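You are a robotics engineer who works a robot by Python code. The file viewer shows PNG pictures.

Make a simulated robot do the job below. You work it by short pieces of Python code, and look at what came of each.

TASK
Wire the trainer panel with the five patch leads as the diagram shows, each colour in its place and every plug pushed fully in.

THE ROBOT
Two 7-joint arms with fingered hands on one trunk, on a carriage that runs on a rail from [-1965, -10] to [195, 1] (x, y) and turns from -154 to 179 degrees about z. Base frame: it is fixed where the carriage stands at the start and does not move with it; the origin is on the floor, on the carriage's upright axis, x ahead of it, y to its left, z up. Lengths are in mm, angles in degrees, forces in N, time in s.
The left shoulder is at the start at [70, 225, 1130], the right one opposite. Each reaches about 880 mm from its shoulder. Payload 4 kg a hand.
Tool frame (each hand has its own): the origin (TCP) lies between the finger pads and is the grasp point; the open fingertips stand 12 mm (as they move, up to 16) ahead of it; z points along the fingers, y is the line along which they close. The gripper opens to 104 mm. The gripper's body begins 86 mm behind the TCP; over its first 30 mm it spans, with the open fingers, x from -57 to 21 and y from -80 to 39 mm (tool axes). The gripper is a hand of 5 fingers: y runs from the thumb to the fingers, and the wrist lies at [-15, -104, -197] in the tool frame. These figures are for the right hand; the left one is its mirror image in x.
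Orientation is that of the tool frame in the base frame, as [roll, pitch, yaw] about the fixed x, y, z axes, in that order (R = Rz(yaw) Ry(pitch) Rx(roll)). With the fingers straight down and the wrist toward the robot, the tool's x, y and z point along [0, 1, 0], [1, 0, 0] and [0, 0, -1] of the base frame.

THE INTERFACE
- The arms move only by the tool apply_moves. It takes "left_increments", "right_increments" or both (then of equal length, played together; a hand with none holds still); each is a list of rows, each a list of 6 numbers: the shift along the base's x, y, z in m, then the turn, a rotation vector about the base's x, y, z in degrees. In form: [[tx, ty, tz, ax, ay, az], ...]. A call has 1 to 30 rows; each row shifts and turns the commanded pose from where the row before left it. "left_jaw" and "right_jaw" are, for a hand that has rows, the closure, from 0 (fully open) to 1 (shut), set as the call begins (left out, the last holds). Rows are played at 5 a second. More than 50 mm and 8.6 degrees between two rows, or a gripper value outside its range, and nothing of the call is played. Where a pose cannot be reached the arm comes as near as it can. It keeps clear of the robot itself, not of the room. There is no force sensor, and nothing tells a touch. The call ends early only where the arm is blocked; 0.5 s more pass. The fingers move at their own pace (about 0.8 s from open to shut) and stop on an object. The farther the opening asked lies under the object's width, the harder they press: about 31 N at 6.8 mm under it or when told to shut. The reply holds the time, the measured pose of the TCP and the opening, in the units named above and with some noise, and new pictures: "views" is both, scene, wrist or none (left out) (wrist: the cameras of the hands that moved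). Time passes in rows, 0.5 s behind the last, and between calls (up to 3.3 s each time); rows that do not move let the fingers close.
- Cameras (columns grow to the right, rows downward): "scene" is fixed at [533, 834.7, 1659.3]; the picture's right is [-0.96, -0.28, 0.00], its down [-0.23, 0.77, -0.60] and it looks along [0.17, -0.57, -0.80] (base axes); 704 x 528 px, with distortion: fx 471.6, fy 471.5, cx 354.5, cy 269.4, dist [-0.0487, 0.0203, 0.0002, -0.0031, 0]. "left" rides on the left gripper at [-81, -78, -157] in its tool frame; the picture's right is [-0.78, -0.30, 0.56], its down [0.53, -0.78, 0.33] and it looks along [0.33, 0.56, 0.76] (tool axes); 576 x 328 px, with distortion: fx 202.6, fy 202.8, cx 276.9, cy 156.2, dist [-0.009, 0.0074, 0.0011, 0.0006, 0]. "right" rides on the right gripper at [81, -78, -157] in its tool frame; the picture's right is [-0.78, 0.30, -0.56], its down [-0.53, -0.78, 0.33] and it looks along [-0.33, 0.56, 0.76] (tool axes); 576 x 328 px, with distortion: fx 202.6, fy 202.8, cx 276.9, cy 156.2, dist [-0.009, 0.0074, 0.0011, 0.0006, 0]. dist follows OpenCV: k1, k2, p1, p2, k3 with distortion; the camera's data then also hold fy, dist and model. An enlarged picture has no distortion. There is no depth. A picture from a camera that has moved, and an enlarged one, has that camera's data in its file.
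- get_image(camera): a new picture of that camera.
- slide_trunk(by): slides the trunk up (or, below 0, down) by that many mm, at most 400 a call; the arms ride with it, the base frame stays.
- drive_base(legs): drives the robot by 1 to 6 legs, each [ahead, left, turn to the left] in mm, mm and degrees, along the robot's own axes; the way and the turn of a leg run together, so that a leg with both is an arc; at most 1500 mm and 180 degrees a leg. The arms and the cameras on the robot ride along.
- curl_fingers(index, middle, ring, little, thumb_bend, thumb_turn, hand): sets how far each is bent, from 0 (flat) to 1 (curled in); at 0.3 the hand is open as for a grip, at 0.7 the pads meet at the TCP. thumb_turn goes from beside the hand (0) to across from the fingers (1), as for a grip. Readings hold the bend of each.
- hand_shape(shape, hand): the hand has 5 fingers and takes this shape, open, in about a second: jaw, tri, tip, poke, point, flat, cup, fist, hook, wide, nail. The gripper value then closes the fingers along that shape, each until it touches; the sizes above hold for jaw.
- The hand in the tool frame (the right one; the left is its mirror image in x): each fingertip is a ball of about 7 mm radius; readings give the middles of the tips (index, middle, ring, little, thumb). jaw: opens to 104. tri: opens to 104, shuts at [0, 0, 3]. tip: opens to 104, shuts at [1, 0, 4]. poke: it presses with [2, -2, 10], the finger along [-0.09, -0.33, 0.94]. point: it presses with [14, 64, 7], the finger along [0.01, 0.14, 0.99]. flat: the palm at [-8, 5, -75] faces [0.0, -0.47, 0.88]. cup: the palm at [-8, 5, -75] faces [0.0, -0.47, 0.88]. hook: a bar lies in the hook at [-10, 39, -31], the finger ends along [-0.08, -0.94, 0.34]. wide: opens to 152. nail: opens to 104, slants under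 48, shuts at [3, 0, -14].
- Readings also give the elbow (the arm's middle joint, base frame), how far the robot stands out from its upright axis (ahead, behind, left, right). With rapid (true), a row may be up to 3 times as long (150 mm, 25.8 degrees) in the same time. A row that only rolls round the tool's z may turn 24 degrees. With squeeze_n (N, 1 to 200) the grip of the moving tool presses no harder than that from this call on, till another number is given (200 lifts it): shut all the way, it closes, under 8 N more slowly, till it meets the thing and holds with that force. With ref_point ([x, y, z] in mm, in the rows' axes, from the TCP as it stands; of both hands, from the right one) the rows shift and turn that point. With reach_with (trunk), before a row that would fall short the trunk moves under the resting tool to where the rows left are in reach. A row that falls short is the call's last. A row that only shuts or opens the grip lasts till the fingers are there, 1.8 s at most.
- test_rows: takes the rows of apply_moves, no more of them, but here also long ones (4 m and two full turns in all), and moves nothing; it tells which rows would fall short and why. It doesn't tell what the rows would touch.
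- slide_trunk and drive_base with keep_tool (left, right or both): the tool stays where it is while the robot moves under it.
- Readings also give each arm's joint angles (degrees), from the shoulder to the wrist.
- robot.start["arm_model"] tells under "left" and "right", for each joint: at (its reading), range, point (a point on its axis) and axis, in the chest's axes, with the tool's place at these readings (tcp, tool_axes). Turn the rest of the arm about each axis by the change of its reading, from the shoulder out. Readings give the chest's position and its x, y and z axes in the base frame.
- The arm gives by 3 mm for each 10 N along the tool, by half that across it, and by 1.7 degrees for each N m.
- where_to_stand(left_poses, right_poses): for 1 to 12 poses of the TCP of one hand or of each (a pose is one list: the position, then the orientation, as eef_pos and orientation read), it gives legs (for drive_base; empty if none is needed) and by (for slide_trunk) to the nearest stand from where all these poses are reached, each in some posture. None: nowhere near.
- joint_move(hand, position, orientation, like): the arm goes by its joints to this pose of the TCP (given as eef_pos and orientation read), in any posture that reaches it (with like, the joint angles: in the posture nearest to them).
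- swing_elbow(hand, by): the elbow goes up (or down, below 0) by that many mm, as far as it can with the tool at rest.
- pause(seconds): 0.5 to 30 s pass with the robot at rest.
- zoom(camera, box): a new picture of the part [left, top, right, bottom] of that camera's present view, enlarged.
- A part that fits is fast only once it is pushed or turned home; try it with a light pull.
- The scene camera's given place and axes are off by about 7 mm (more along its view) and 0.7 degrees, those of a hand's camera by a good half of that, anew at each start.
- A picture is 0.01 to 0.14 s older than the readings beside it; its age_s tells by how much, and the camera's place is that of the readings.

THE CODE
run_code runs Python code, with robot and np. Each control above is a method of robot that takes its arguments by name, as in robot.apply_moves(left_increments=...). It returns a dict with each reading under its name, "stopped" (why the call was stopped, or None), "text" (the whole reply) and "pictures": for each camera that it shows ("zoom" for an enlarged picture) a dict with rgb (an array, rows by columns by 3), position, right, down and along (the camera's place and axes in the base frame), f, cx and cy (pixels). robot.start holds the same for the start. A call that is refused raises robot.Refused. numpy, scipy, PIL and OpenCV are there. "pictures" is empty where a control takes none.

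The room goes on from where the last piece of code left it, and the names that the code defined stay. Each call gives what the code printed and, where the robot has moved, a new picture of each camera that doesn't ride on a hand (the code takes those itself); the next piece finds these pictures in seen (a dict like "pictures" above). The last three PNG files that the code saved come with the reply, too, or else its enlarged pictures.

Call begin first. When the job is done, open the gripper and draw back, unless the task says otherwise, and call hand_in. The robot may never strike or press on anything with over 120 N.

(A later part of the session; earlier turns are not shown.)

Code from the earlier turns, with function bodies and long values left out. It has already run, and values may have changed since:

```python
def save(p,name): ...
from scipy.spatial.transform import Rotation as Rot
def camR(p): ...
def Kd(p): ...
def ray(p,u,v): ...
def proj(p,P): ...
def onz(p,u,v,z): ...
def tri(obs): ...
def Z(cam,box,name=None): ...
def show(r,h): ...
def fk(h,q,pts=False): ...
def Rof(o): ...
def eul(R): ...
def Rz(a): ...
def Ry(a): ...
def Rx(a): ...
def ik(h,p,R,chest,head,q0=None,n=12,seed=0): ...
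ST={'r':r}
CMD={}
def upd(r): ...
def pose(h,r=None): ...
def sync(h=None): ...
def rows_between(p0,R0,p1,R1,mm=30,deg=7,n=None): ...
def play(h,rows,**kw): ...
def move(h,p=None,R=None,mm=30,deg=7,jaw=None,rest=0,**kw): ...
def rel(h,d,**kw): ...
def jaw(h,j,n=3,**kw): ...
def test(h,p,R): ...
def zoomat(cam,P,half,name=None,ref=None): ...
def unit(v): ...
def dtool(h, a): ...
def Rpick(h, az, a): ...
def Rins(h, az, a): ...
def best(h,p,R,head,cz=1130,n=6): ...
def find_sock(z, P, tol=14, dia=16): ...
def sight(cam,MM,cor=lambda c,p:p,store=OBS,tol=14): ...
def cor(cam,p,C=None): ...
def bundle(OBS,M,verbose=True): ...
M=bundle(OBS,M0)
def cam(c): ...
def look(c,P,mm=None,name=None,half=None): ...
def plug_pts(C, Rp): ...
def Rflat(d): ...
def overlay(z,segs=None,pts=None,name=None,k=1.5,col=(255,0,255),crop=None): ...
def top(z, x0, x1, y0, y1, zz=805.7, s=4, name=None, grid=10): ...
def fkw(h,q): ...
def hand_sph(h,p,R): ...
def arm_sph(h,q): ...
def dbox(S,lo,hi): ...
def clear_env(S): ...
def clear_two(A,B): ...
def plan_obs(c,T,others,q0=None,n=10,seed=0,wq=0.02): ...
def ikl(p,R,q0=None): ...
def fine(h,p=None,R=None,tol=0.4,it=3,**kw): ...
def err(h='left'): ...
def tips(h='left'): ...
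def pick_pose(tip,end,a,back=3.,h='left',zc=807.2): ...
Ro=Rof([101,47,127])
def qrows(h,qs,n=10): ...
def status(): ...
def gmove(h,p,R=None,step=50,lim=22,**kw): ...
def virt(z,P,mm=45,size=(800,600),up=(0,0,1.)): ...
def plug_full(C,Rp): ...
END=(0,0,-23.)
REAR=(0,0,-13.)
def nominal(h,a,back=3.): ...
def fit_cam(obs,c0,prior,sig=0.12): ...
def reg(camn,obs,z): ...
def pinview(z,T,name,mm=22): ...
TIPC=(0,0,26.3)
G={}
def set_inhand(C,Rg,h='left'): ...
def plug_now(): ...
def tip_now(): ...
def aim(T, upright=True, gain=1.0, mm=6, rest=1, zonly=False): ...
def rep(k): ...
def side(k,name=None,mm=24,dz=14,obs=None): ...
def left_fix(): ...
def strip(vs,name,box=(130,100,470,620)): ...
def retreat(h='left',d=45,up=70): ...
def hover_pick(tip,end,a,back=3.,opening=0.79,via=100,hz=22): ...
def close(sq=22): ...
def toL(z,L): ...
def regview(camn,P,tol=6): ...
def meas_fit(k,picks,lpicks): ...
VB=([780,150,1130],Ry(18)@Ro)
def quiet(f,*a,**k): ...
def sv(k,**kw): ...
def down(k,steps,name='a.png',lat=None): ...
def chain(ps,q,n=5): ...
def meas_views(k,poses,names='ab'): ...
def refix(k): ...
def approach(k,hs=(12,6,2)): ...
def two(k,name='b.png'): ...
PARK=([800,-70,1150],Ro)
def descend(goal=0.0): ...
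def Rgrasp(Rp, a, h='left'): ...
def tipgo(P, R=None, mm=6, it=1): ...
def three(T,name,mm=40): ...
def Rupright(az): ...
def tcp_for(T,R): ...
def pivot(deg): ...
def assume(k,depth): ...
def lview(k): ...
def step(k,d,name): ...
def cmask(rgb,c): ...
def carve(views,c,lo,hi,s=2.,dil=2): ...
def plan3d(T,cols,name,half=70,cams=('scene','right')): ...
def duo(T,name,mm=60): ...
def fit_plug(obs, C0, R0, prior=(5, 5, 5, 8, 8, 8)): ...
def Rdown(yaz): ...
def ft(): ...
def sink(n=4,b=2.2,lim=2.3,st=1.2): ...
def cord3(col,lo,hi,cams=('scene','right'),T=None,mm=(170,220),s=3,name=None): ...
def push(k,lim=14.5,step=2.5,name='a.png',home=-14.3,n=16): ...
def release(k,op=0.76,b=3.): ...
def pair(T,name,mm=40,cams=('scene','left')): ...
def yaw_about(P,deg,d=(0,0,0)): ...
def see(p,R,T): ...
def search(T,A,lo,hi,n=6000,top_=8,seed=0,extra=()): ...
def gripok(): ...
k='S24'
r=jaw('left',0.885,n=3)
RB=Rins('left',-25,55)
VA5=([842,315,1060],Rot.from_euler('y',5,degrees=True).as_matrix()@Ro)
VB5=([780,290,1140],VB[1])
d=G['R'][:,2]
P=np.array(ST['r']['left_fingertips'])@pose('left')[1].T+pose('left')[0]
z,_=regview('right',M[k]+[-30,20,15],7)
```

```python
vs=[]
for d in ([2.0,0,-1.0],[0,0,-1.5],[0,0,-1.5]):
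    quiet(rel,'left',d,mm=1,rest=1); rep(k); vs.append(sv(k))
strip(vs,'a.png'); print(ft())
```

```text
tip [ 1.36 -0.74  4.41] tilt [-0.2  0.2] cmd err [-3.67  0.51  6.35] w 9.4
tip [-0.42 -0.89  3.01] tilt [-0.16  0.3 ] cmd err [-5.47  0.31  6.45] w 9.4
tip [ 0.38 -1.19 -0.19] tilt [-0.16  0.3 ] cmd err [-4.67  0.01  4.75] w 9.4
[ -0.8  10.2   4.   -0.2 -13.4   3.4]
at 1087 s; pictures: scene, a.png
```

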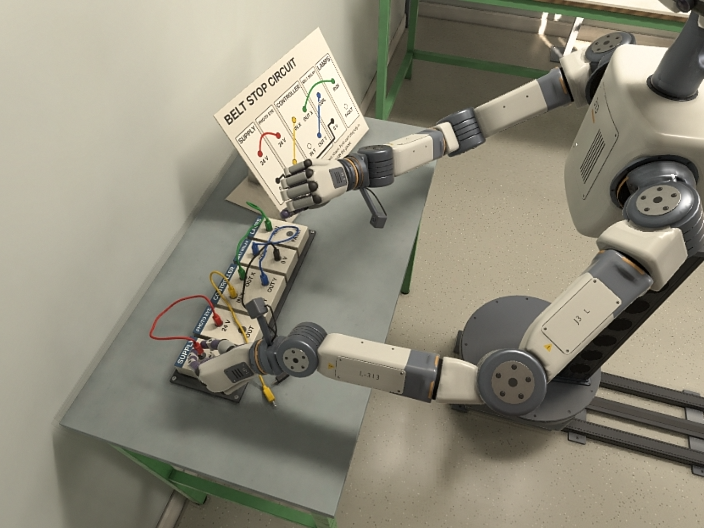

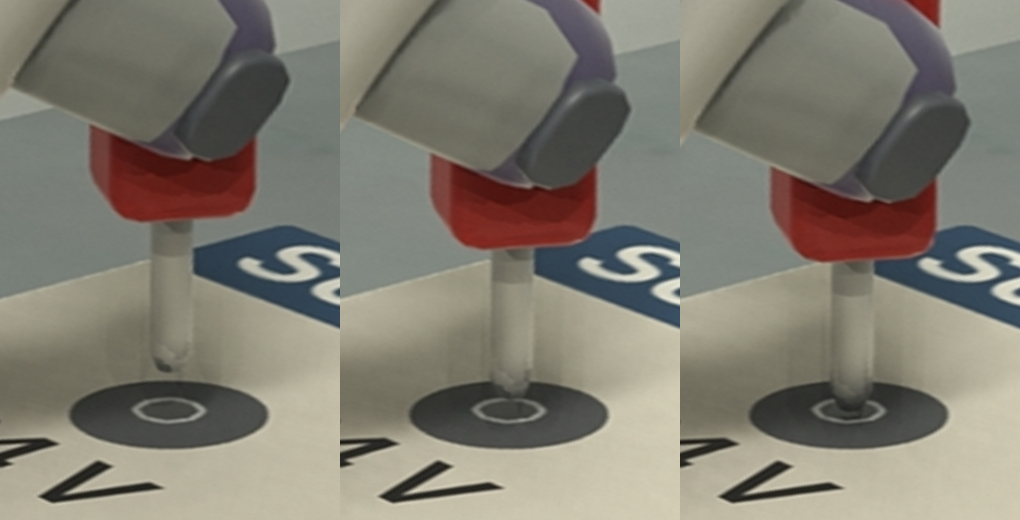

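```python
vs=[]
for d in ([0,0.6,-1.0],[0,0,-1.5],[0,0,-1.5]):
    quiet(rel,'left',d,mm=1,rest=1); rep(k); vs.append(sv(k))
strip(vs,'a.png'); print(ft())
```

```text
tip [ 0.68  0.31 -0.99] tilt [-0.16  0.3 ] cmd err [-4.37  0.91  4.95] w 9.4
tip [-0.12 -0.79 -3.69] tilt [-0.16  0.3 ] cmd err [-5.17 -0.19  3.75] w 9.4
tip [ 1.18  0.21 -4.19] tilt [-0.16  0.3 ] cmd err [-3.87  0.81  4.75] w 8.9
[ -0.8  10.2   4.   -0.2 -13.4   3.4]
at 1089 s; pictures: scene, a.png
```

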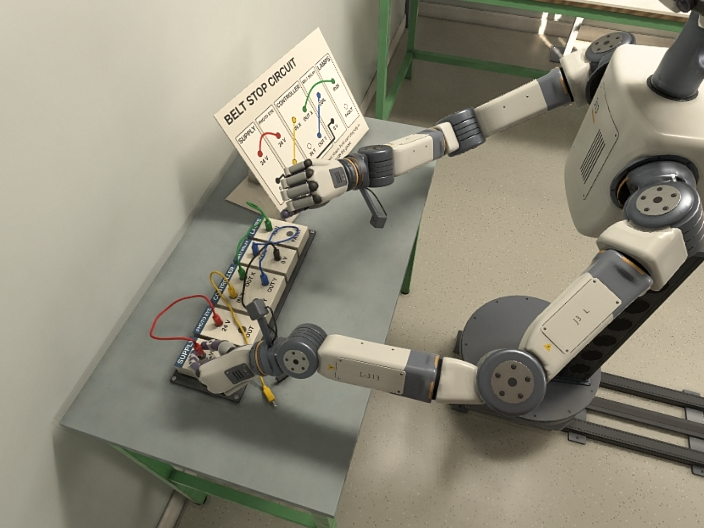

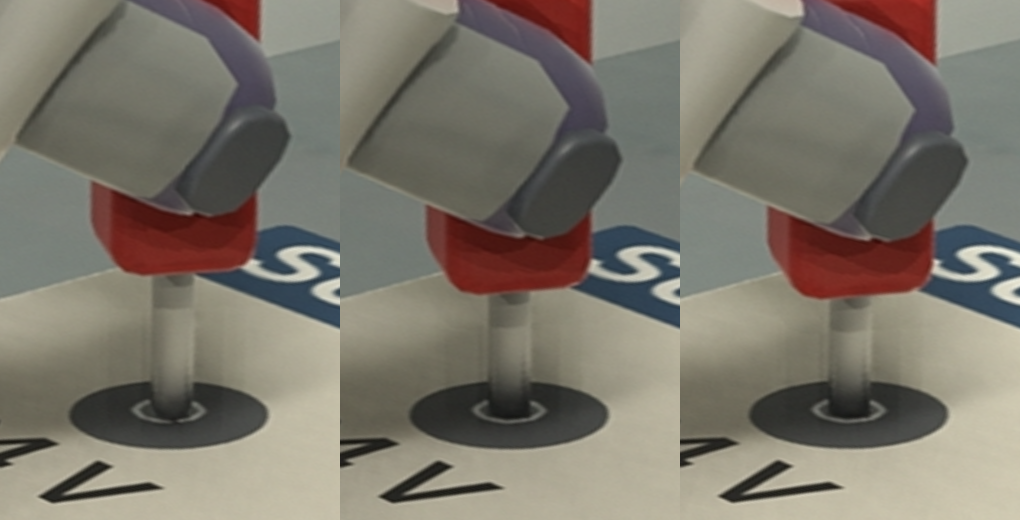

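```python
quiet(rel,'left',[0,0,-1.2],mm=1,rest=1); vs=[]
for i in range(4):
    pivot(3.7); vs.append(sv(k)); print(ST['r']['left_width'],ft(),err()[0])
strip(vs,'a.png'); assume(k,4.5); lview(k); two(k); print(status())
```

```text
10.0 [ -0.8  10.2   4.    0.  -13.1   3.3] [-4.56 -0.05  4.93]
10.1 [ -0.8  10.2   4.   -0.4 -11.8   2.6] [-4.26  0.39  4.82]
10.1 [ -0.8  10.2   4.   -0.4 -11.8   2.6] [-5.37 -0.66  4.82]
10.1 [ -0.8  10.2   4.   -0.4 -11.8   2.6] [-5.79  0.79  4.53]
{'L': np.float64(128.0), 'R': np.float64(92.0), 'LR': np.float64(128.0)}
at 1094 s; pictures: scene, a.png, b.png
```

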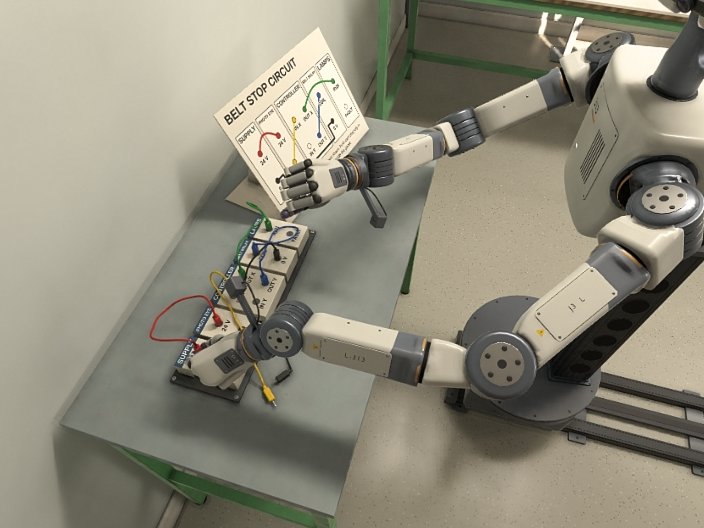

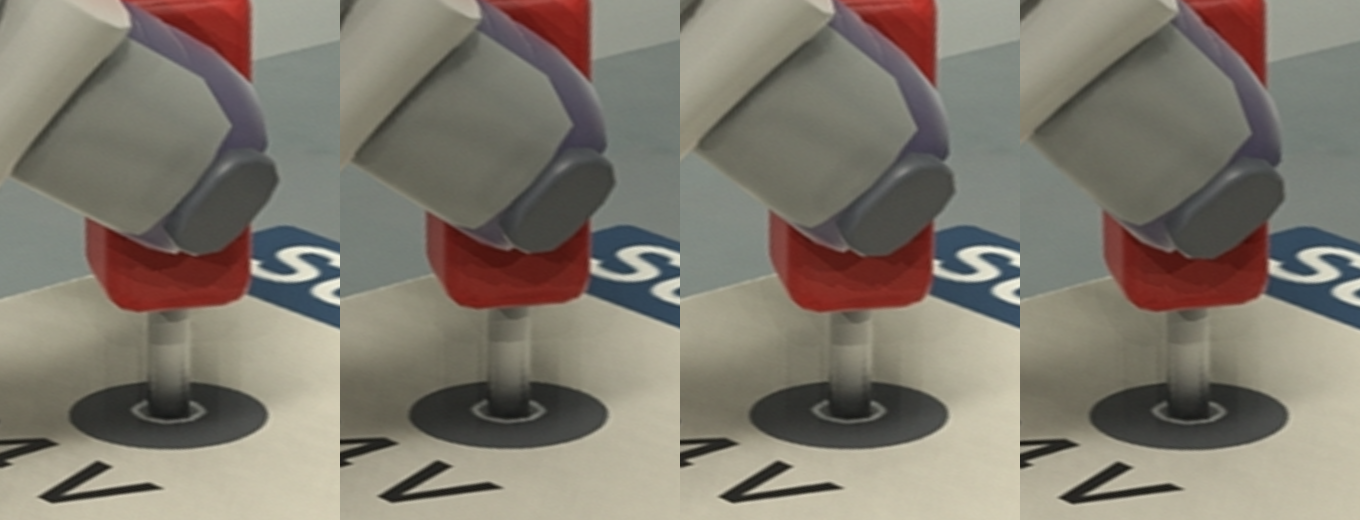

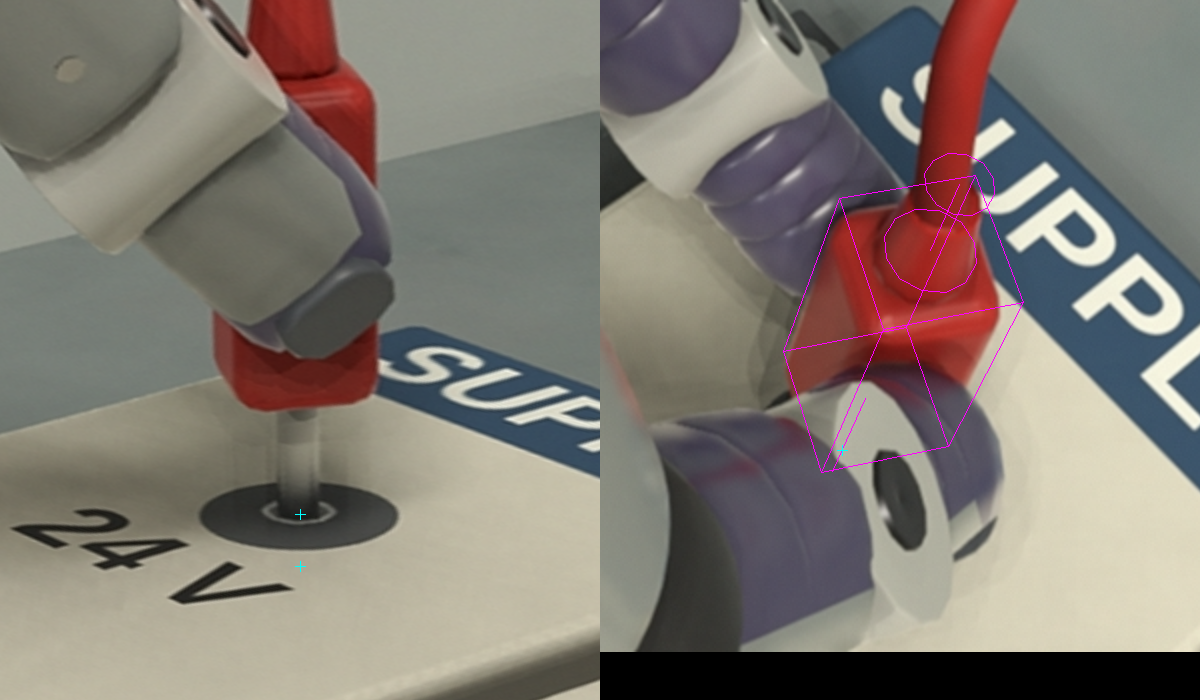

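```python
quiet(rel,'left',[0.6,0,0],rest=1); assume(k,4.5); jaw('left',1.0,n=3,squeeze_n=21); print(ST['r']['left_width'],ft(),gripok())
if gripok(): push(k,lim=17,home=-15,n=4,step=2.3)
lview(k); two(k)
```

```text
9.4 [ -1.2   9.2   3.1  -0.2 -12.8   3.6] True
tip [-2.2  -1.61 -5.1 ] tilt [0.18 0.15] cmd err [-5.99 -0.31  6.73] w 9.0
tip [-2.25 -1.83 -5.09] tilt [ 0.09 -0.04] cmd err [-5.99 -0.41  9.03] w 8.3
tip [ -0.57  -1.16 -10.09] tilt [ 0.06 -0.1 ] cmd err [-4.29  0.29  6.33] w 8.3
tip [-2.2  -1.25 -9.48] tilt [ 0.18 -0.08] cmd err [-5.99  0.19  9.23] w 8.0
[ -2.3   8.9   3.4  -1.2 -12.1   2.1]
at 1099 s; pictures: scene, a.png, b.png
```

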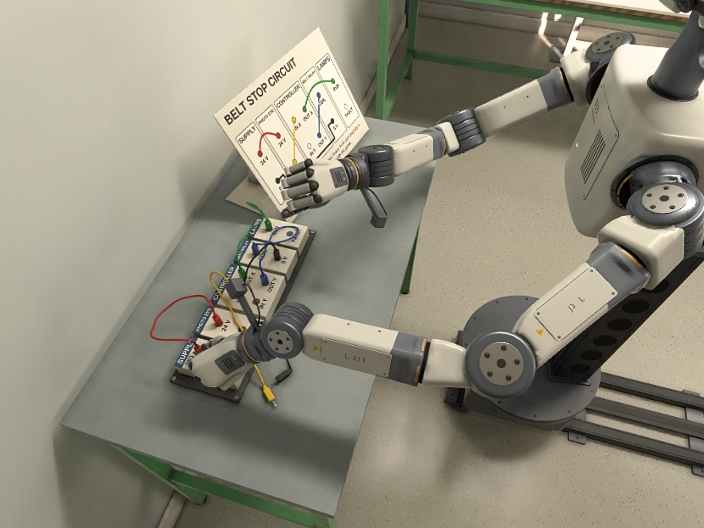

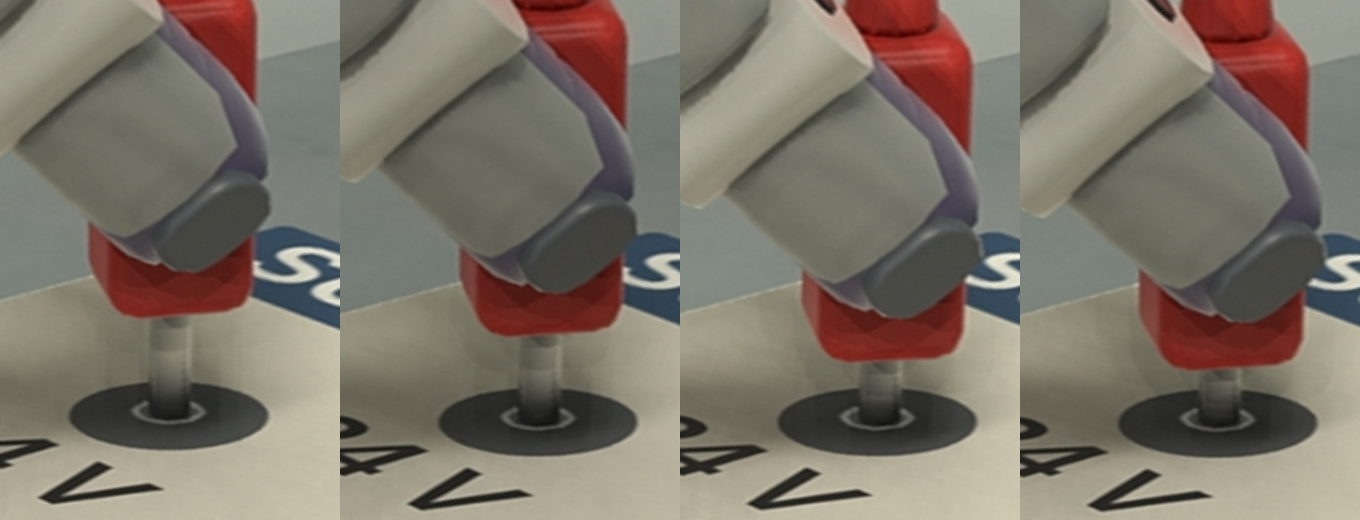

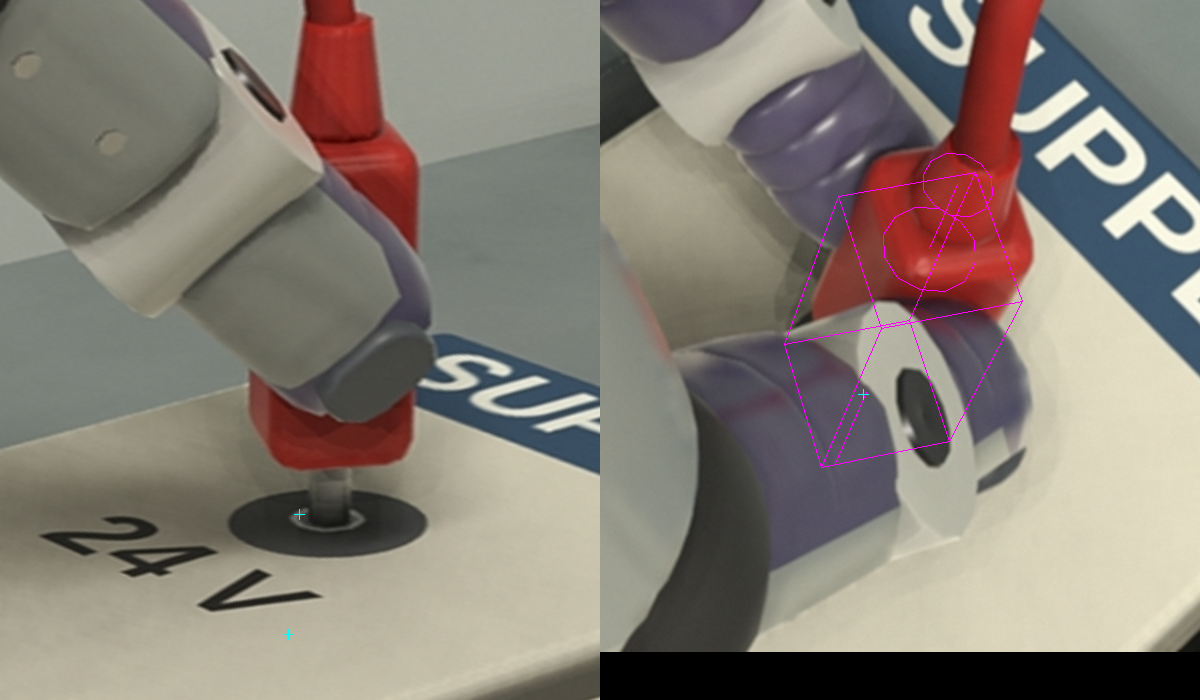

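```python
assume(k,8.6); push(k,lim=18,home=-14.3,n=7,step=2.2); lview(k); two(k)
```

```text
tip [  1.01   0.62 -10.49] tilt [0.2  0.22] cmd err [-5.09  0.69  9.53] w 8.0
tip [  1.13  -0.07 -10.28] tilt [0.24 0.05] cmd err [-4.99  0.09 11.93] w 8.0
tip [  1.03  -0.07 -10.08] tilt [0.24 0.05] cmd err [-5.09  0.09 14.33] w 8.0
tip [  1.13   0.63 -14.98] tilt [0.24 0.05] cmd err [-4.99  0.79 11.63] w 8.0
tip [  1.24   0.44 -14.88] tilt [0.24 0.05] cmd err [-4.89  0.59 13.93] w 8.1
bottomed
[ -2.3   8.9   3.4  -0.7 -10.9   2.4]
at 1103 s; pictures: scene, a.png, b.png
```

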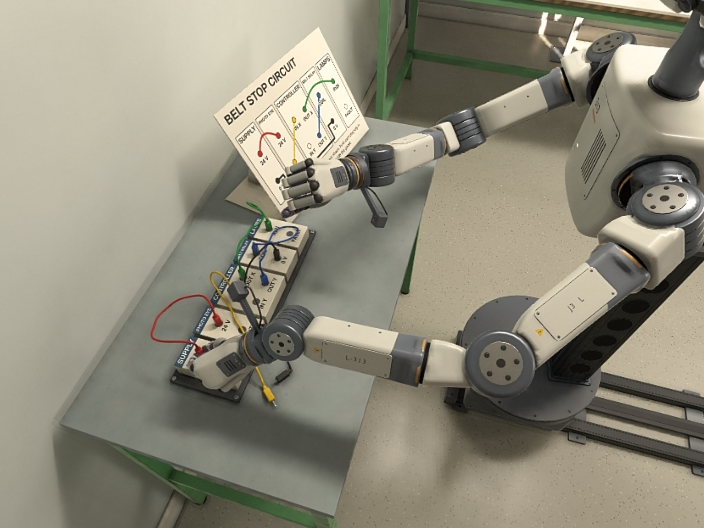

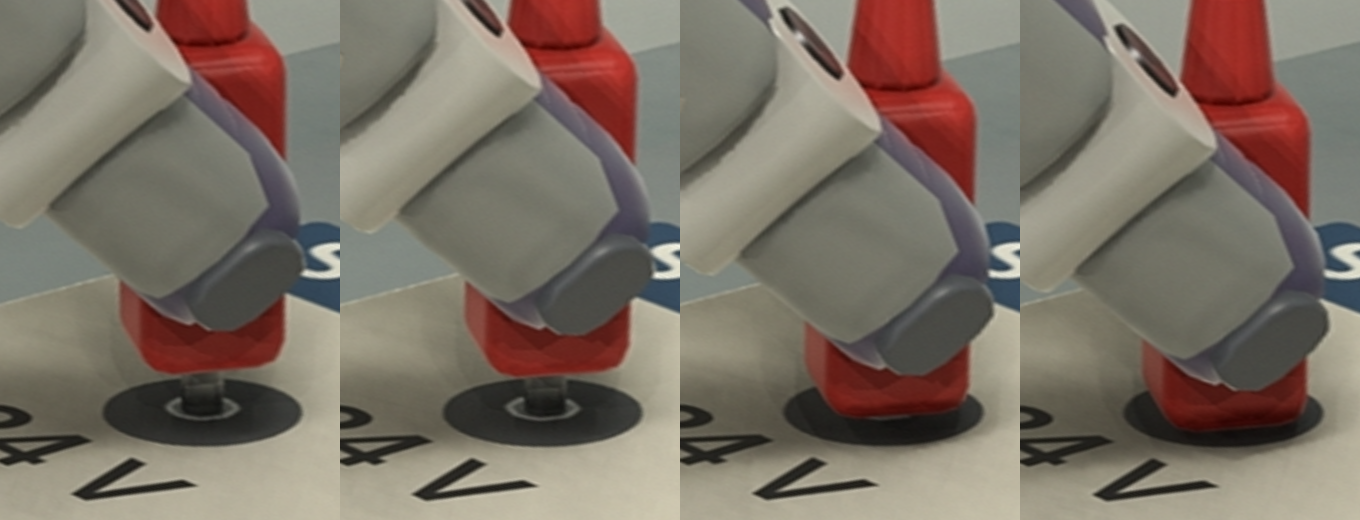

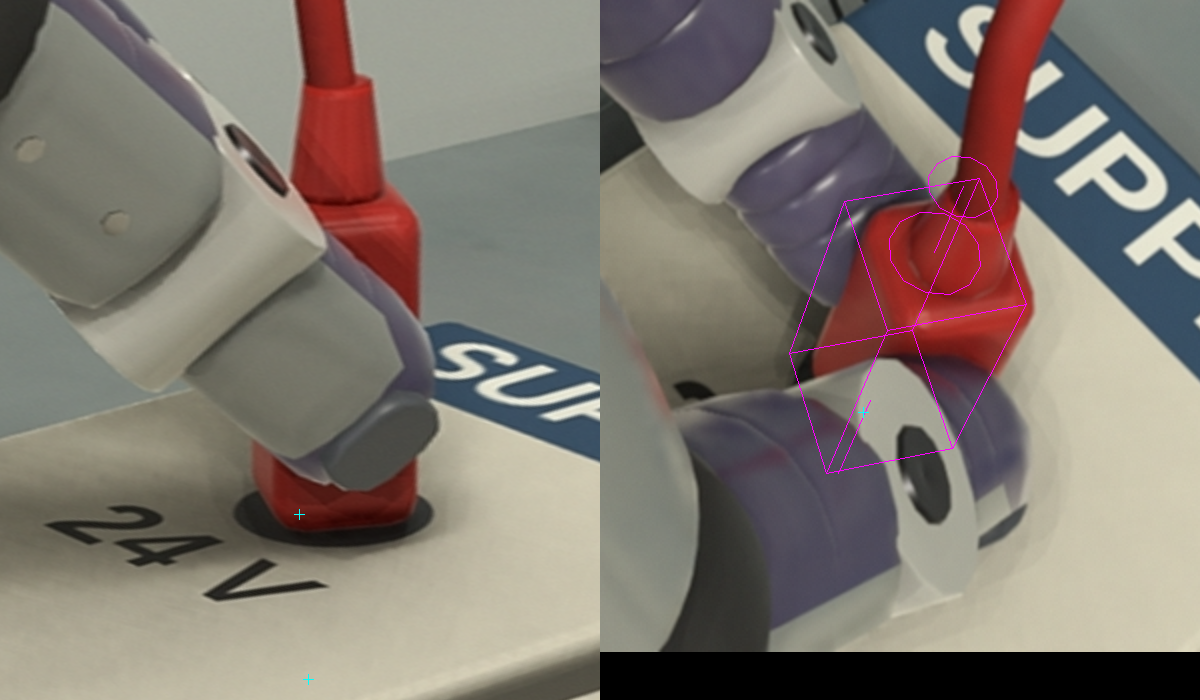

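```python
v0=sv(k); quiet(rel,'left',[0,0,-1.8],mm=1,rest=1); rep(k); v1=sv(k); strip([v0,v1],'c.png',box=(170,100,510,620))
release(k,op=0.77,b=4.5)
quiet(gmove,'left',CMD['left'][0]+[-25,15,70],mm=15,rest=1)
quiet(gmove,'right',[800,120,1120],Ro,mm=30); quiet(gmove,'right',[800,30,1130],Ro,mm=30); quiet(gmove,'right',*PARK,mm=30)
quiet(gmove,'left',[760,400,1040],Rpick('left',60,60),mm=30,deg=6,rest=1); print(status())
z=look('scene',[820,520,820],mm=120); top(z,740,900,430,600,name='b.png',s=5)
```

```text
tip [  1.44   0.58 -15.24] tilt [0.6  0.12] cmd err [-4.89  0.69 15.33] w 8.1
tip [ -0.1    0.25 -14.32] tilt [-0.18  0.08] cmd err [-5.99  0.39  5.5 ] w 8.0
tip [  1.94   1.04 -12.63] tilt [-0.3   0.05] cmd err [-3.89  1.19  4.2 ] w 8.7
{'L': np.float64(305.0), 'R': np.float64(207.0), 'LR': np.float64(354.0)}
at 1130 s; pictures: scene, c.png, a.png, b.png
```

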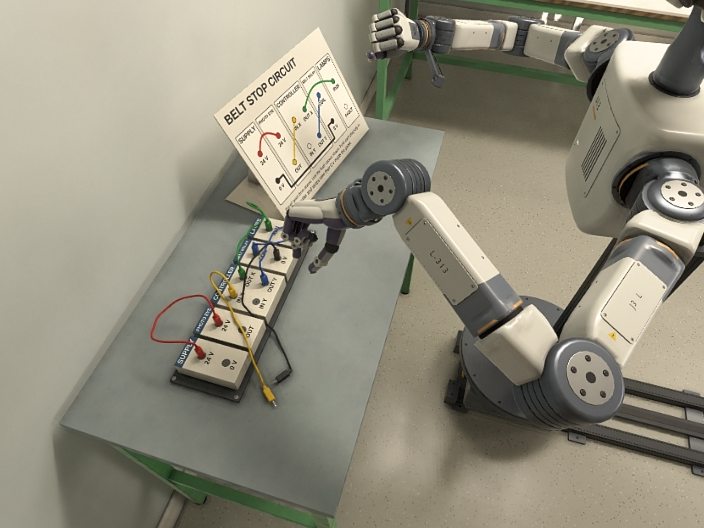

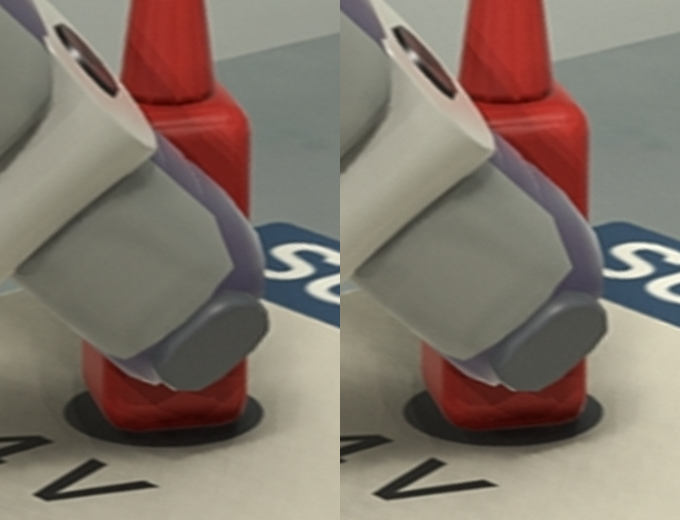

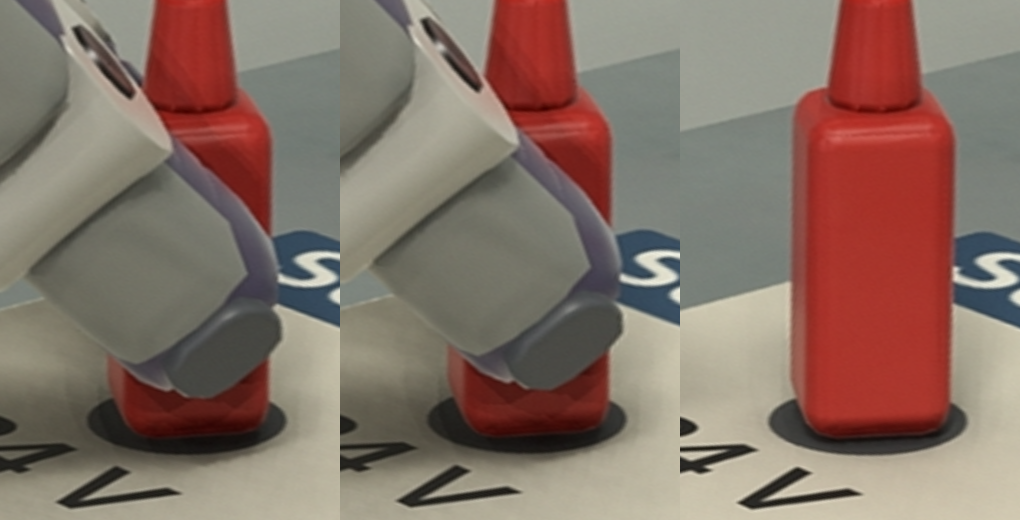

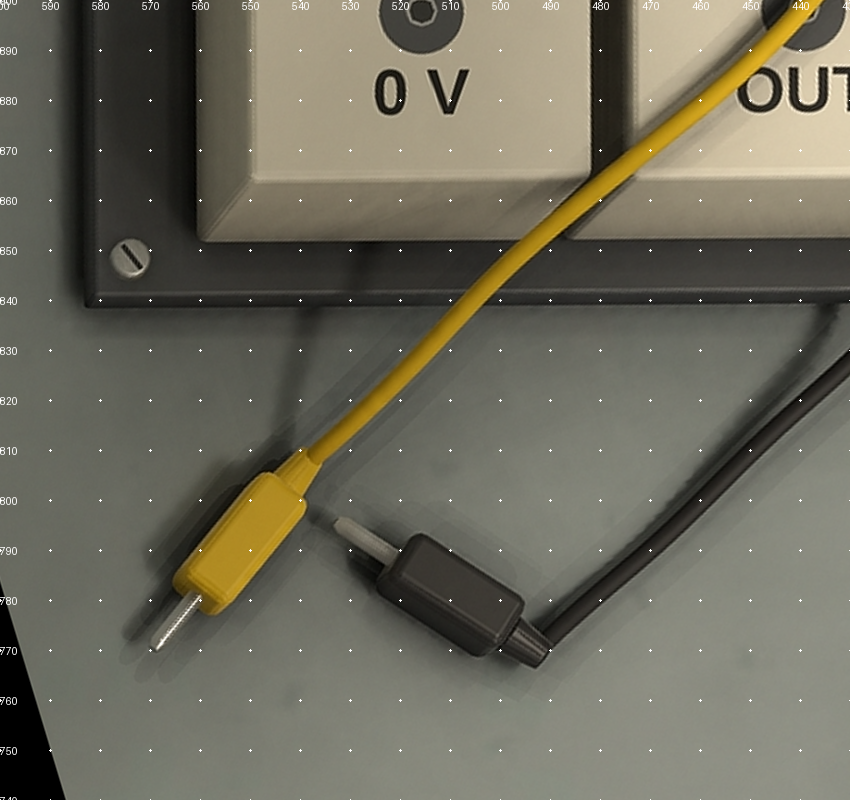

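```python
k='OUT'; tip=[770,569.5]; end=[808.7,537.3]
pp,Rp=pick_pose(np.array(tip),np.array(end),55,3.); q=ikl(pp,Rp); print(q,'cam',(pp+Rp@np.array([-81,-78,-157.])).round(),clear_env(arm_sph('left',q)[4:]).min(1).round())
quiet(gmove,'left',[775,500,1010],Rpick('left',120,58),mm=30,deg=6)
quiet(hover_pick,tip,end,55,back=3.,opening=0.80); print(status(),pose('left')[0]-G['pp'],ST['r']['left_joint angles'])
```

```text
[ 73.  31. -83.  47.  32. -87.  53.] cam [865. 389. 893.] [ 63.  20. 238. 239.]
{'L': np.float64(42.0), 'R': np.float64(208.0), 'LR': np.float64(421.0)} [ 1.36  0.35 26.16] [72.9, 31.3, -77.9, 48.7, 28.0, -90.2, 50.3]
at 1139 s; pictures: scene, a.png, b.png
```

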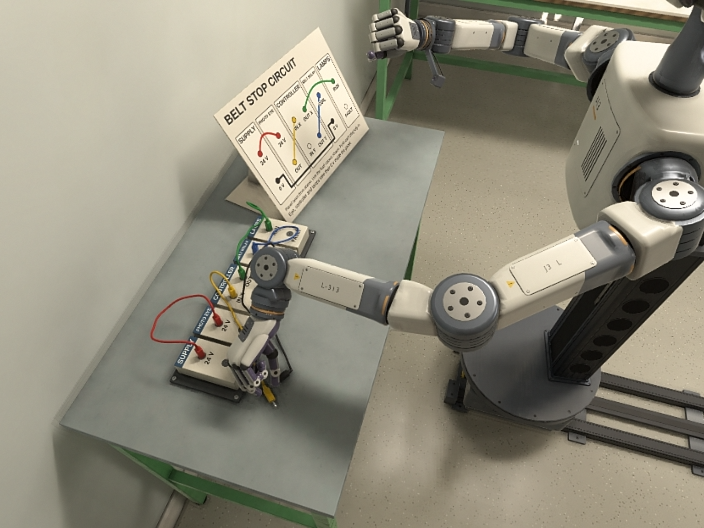

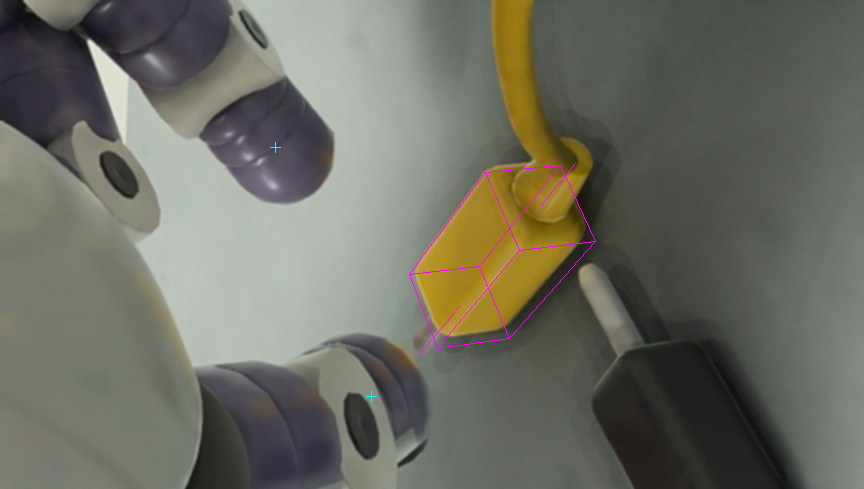

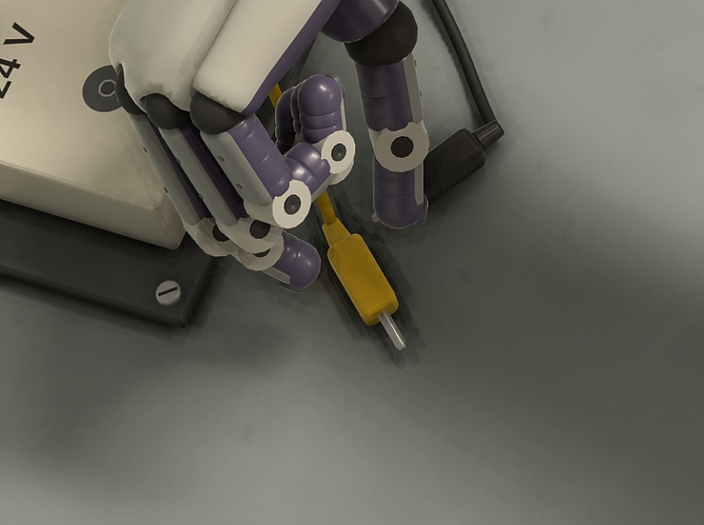

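```python
descend()
r=jaw('left',0.885,n=3); print(r['left_width'],ft(),tips()[:,2],err()[0]); sink(b=4.2,n=2)
close(14); print(tips(),err()[0]); pair(tips().mean(0),'a.png')
quiet(rel,'left',[0,0,22],mm=5,rest=1); set_inhand(*nominal('left',55,3.)); print(ST['r']['left_width'],ft())
quiet(rel,'left',[10,-10,90],mm=12,rest=1)
RB=Rins('left',-25,55)
quiet(gmove,'left',[820,500,1020],RB,mm=12,deg=4,rest=1); print(status(),ST['r']['left_width'],ft())
look('scene',[900,450,900],mm=170,name='b.png'); look('left',[900,450,880],mm=150,name='c.png')
```

```text
-3.2 meas-target [-1.24 -0.45  2.16] excess 0.2 tips z [809.64 810.16]
-4.7 meas-target [-0.44 -0.65  0.96] excess 0.5 tips z [808.49 809.17]
-6.2 meas-target [-0.44 -0.95  0.66] excess 1.7 tips z [808.62 808.37]
-7.7 meas-target [-0.94 -0.85  0.46] excess 3.0 tips z [808.42 808.17]
eased [-0.74  0.05  1.66] [808.75 809.91]
13.8 [ -2.8  10.2   2.6   1.5 -10.    2.7] [807.15 809.37] [-4.47 -2.61  6.61]
width 12.2 11.3 [ -0.8  10.2   2.6   0.4 -10.9   1.8]
[[801.97 556.11 807.8 ]
 [788.1  540.18 808.96]] [-4.77 -2.41  6.11]
10.7 [ -0.6  11.1   3.6  -1.  -12.    2.2]
{'L': np.float64(256.0), 'R': np.float64(206.0), 'LR': np.float64(486.0)} 10.6 [ -1.4   9.9   4.3   0.4 -12.2   2. ]
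at 1160 s; pictures: scene, a.png, b.png, c.png
```

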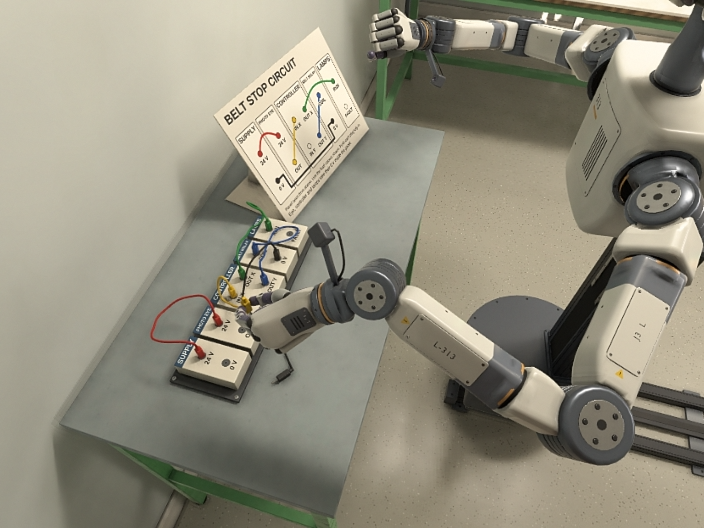

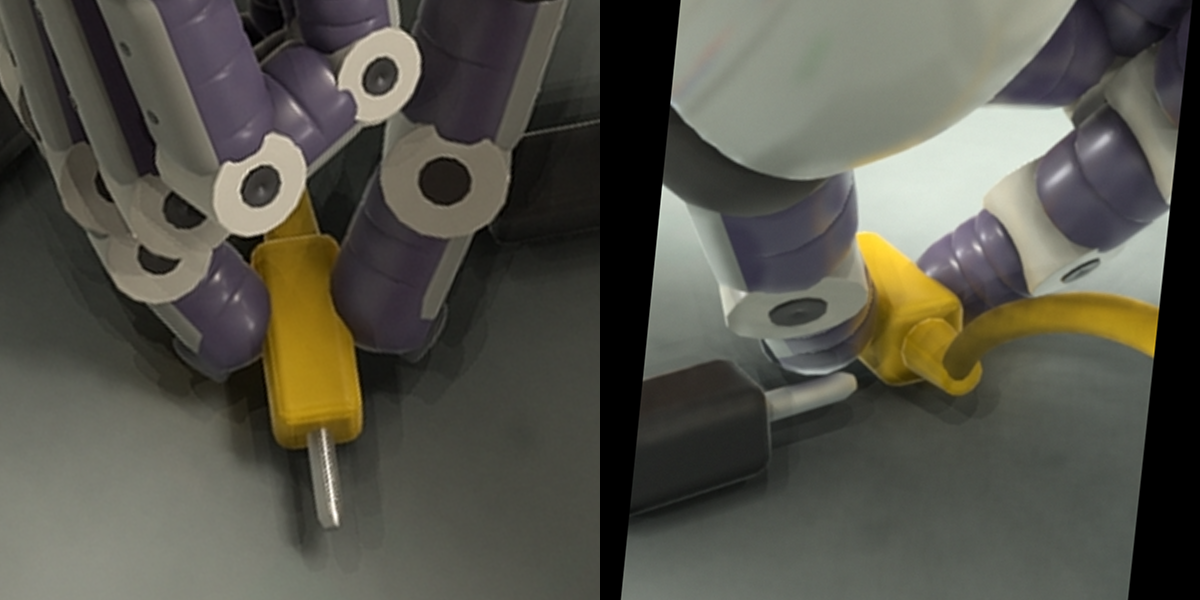

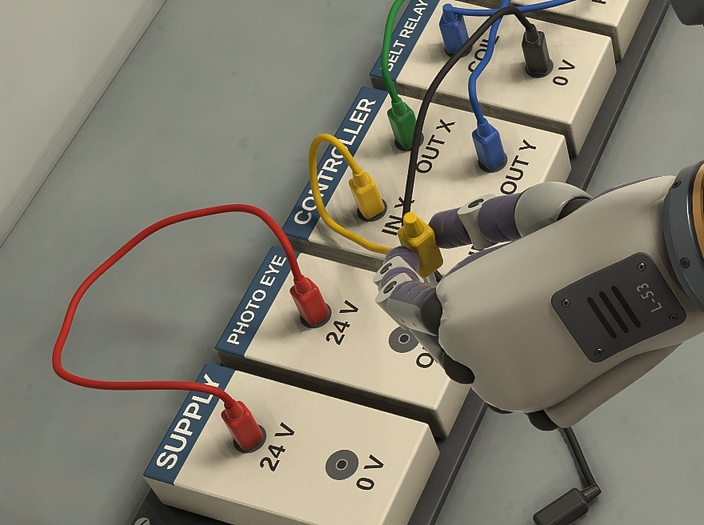

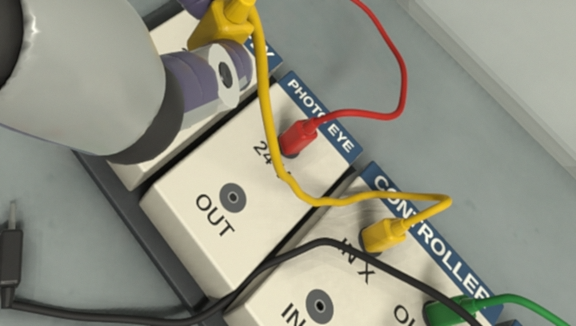

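```python
RP=Rins('left',-20,48)
print(test('left',np.array([1000,425,965.]),RP)[:40])
quiet(gmove,'left',[900,435,1040],RP,mm=12,deg=4,rest=1); quiet(gmove,'left',[1000,425,1010],RP,mm=10,rest=1); look('scene',[960,430,880],mm=150,name='a.png')
quiet(gmove,'left',[1003,425,958],RP,mm=8,rest=4); print(status(),ST['r']['left_width'],ft()); look('scene',[960,430,880],mm=150,name='b.png'); look('left',[980,420,850],mm=150,name='c.png')
```

```text
every row is in reach
left fingertips at
{'L': np.float64(187.0), 'R': np.float64(210.0), 'LR': np.float64(381.0)} 10.5 [ -1.4   9.9   4.3   0.4 -12.2   2. ]
at 1171 s; pictures: scene, a.png, b.png, c.png
```

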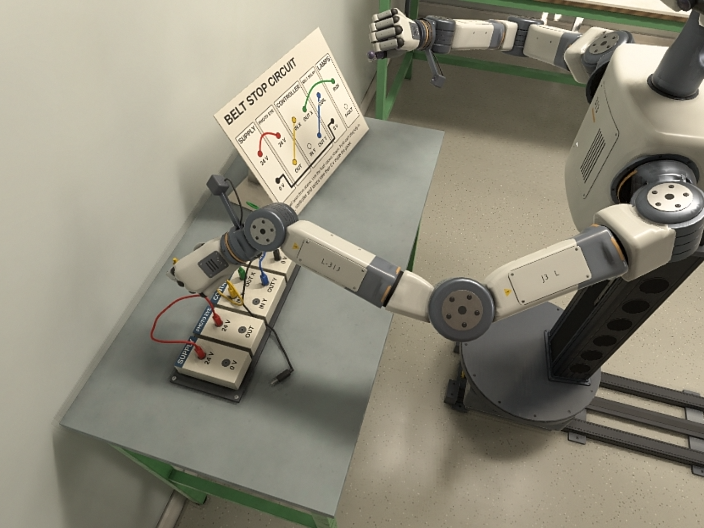

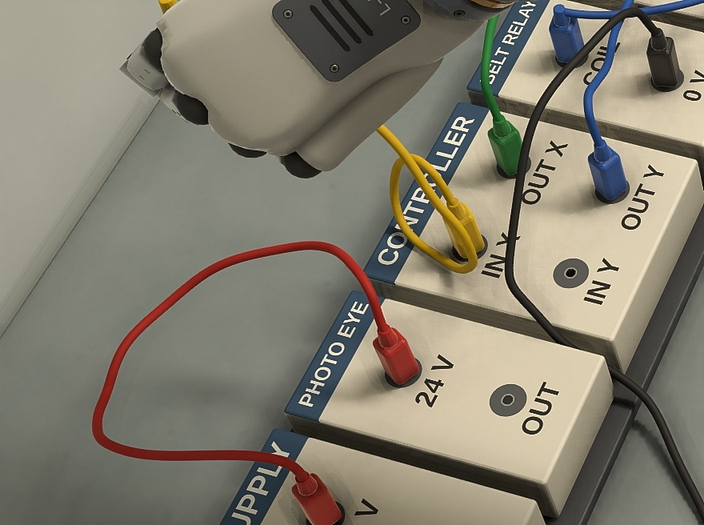

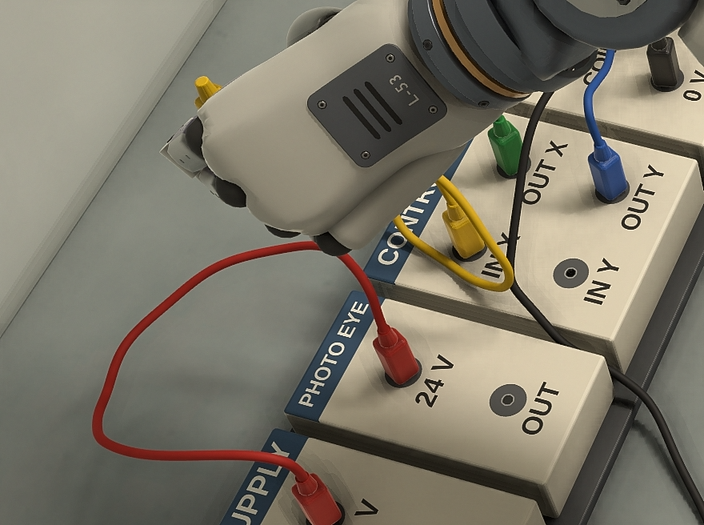

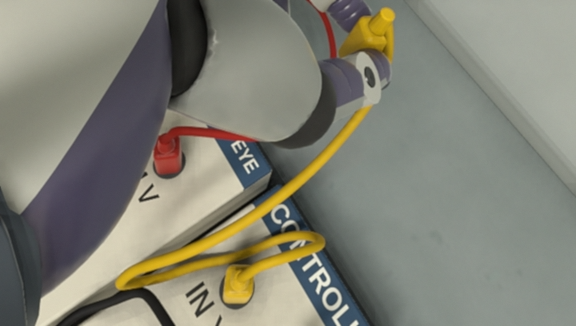

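```python
quiet(gmove,'left',[990,428,1020],RP,mm=12); quiet(gmove,'left',[880,450,1045],RP,mm=12); quiet(gmove,'left',[760,470,985],RB,mm=12,deg=4); quiet(gmove,'left',[735,470,925],RB,mm=10,rest=4)
print(status(),ST['r']['left_width'],ft()); look('scene',[880,440,880],mm=170,name='a.png'); look('left',[860,440,870],mm=170,name='b.png')
```

```text
{'L': np.float64(189.0), 'R': np.float64(211.0), 'LR': np.float64(477.0)} 10.5 [ -1.4   9.9   4.3   0.4 -12.2   2. ]
at 1184 s; pictures: scene, a.png, b.png
```

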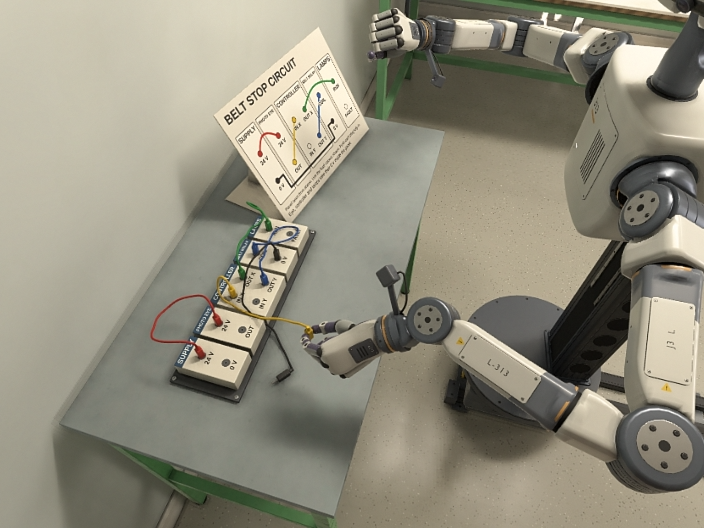

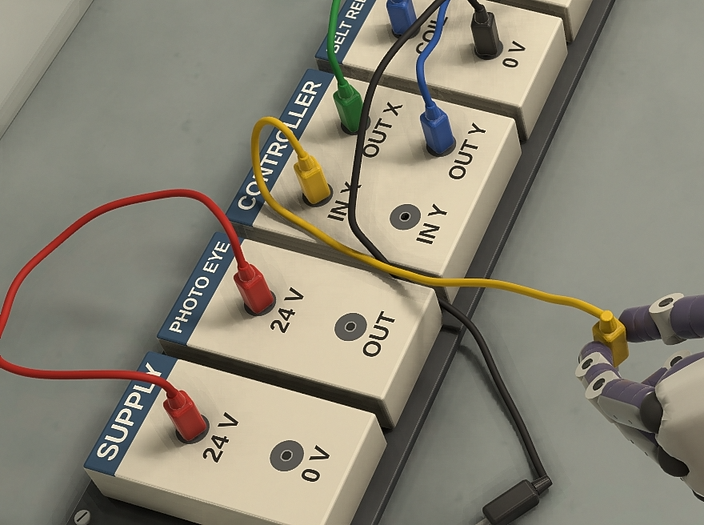

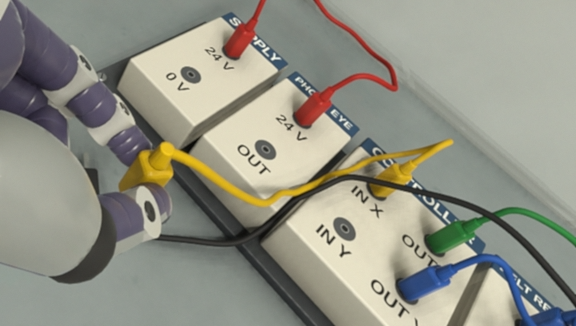

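```python
quiet(gmove,'left',[810,462,915],RB,mm=8,rest=1); look('scene',[920,430,880],mm=130,name='a.png')
quiet(gmove,'left',tcp_for(M[k]+[0,3,38],RB)-err()[0],RB,mm=8,rest=2); look('scene',[920,430,880],mm=130,name='b.png'); look('left',[900,440,860],mm=130,name='c.png'); print(status(),ST['r']['left_width'],ft())
```

```text
{'L': np.float64(158.0), 'R': np.float64(211.0), 'LR': np.float64(454.0)} 10.5 [ -1.4   9.9   4.3   0.4 -12.2   2. ]
at 1189 s; pictures: scene, a.png, b.png, c.png
```

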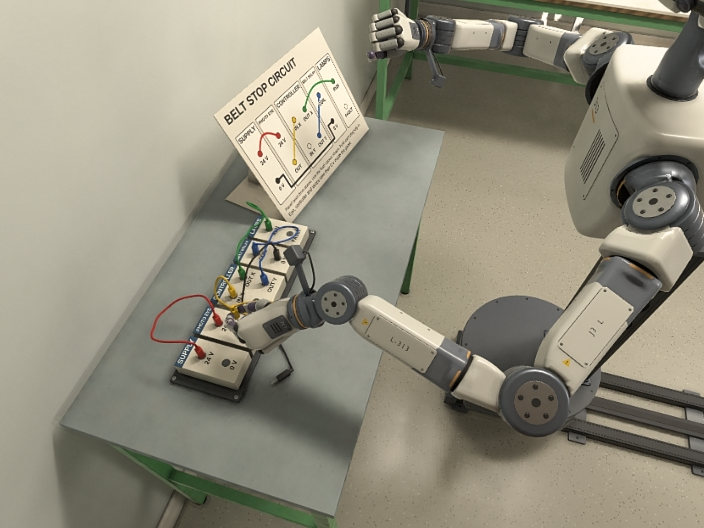

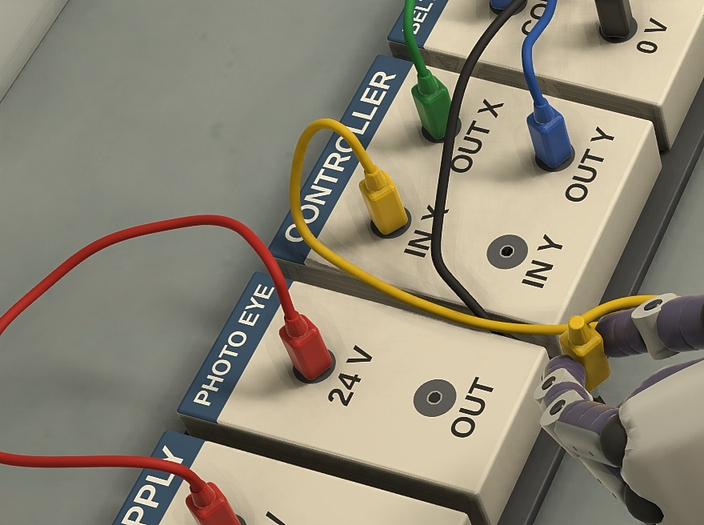

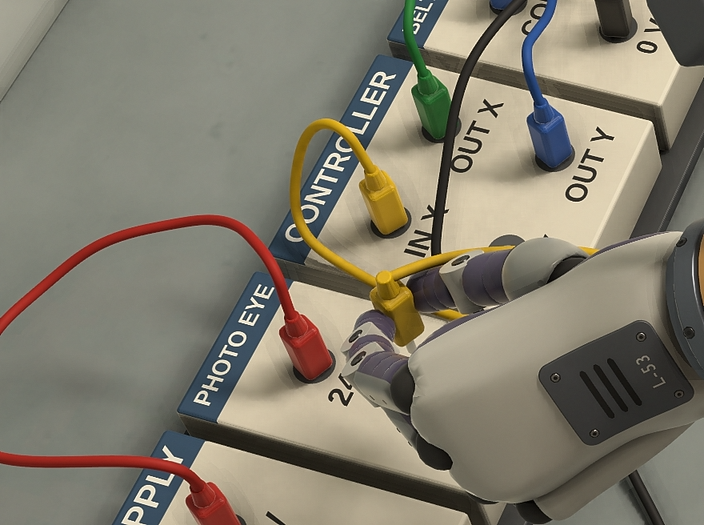

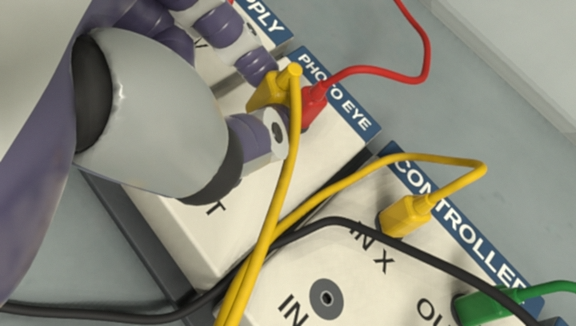

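```python
VA6=([800,235,1055],Rot.from_euler('y',5,degrees=True).as_matrix()@Ro); VB6=([745,215,1135],VB[1])
quiet(gmove,'right',[770,80,1135],Ro,mm=30)
meas_views(k,[VB6,VA6]); print(status(),ST['r']['left_width'],ft())
```

```text
right 3 reg [ 0.38  0.23  0.48  0.02  0.02 -0.1 ] 0.01
left 1 reg [-0.01 -0.63  0.33  0.05 -0.   -0.01] 0.0
right 3 reg [-0.01 -0.45  0.06 -0.03  0.09  0.08] 0.01
left 1 reg [ 0.05 -0.61  0.31  0.05  0.   -0.01] 0.0
{'L': np.float64(157.0), 'R': np.float64(77.0), 'LR': np.float64(140.0)} 10.5 [ -1.4   9.9   4.3   0.4 -12.2   2. ]
at 1199 s; pictures: scene, a.png, b.png, c.png
```

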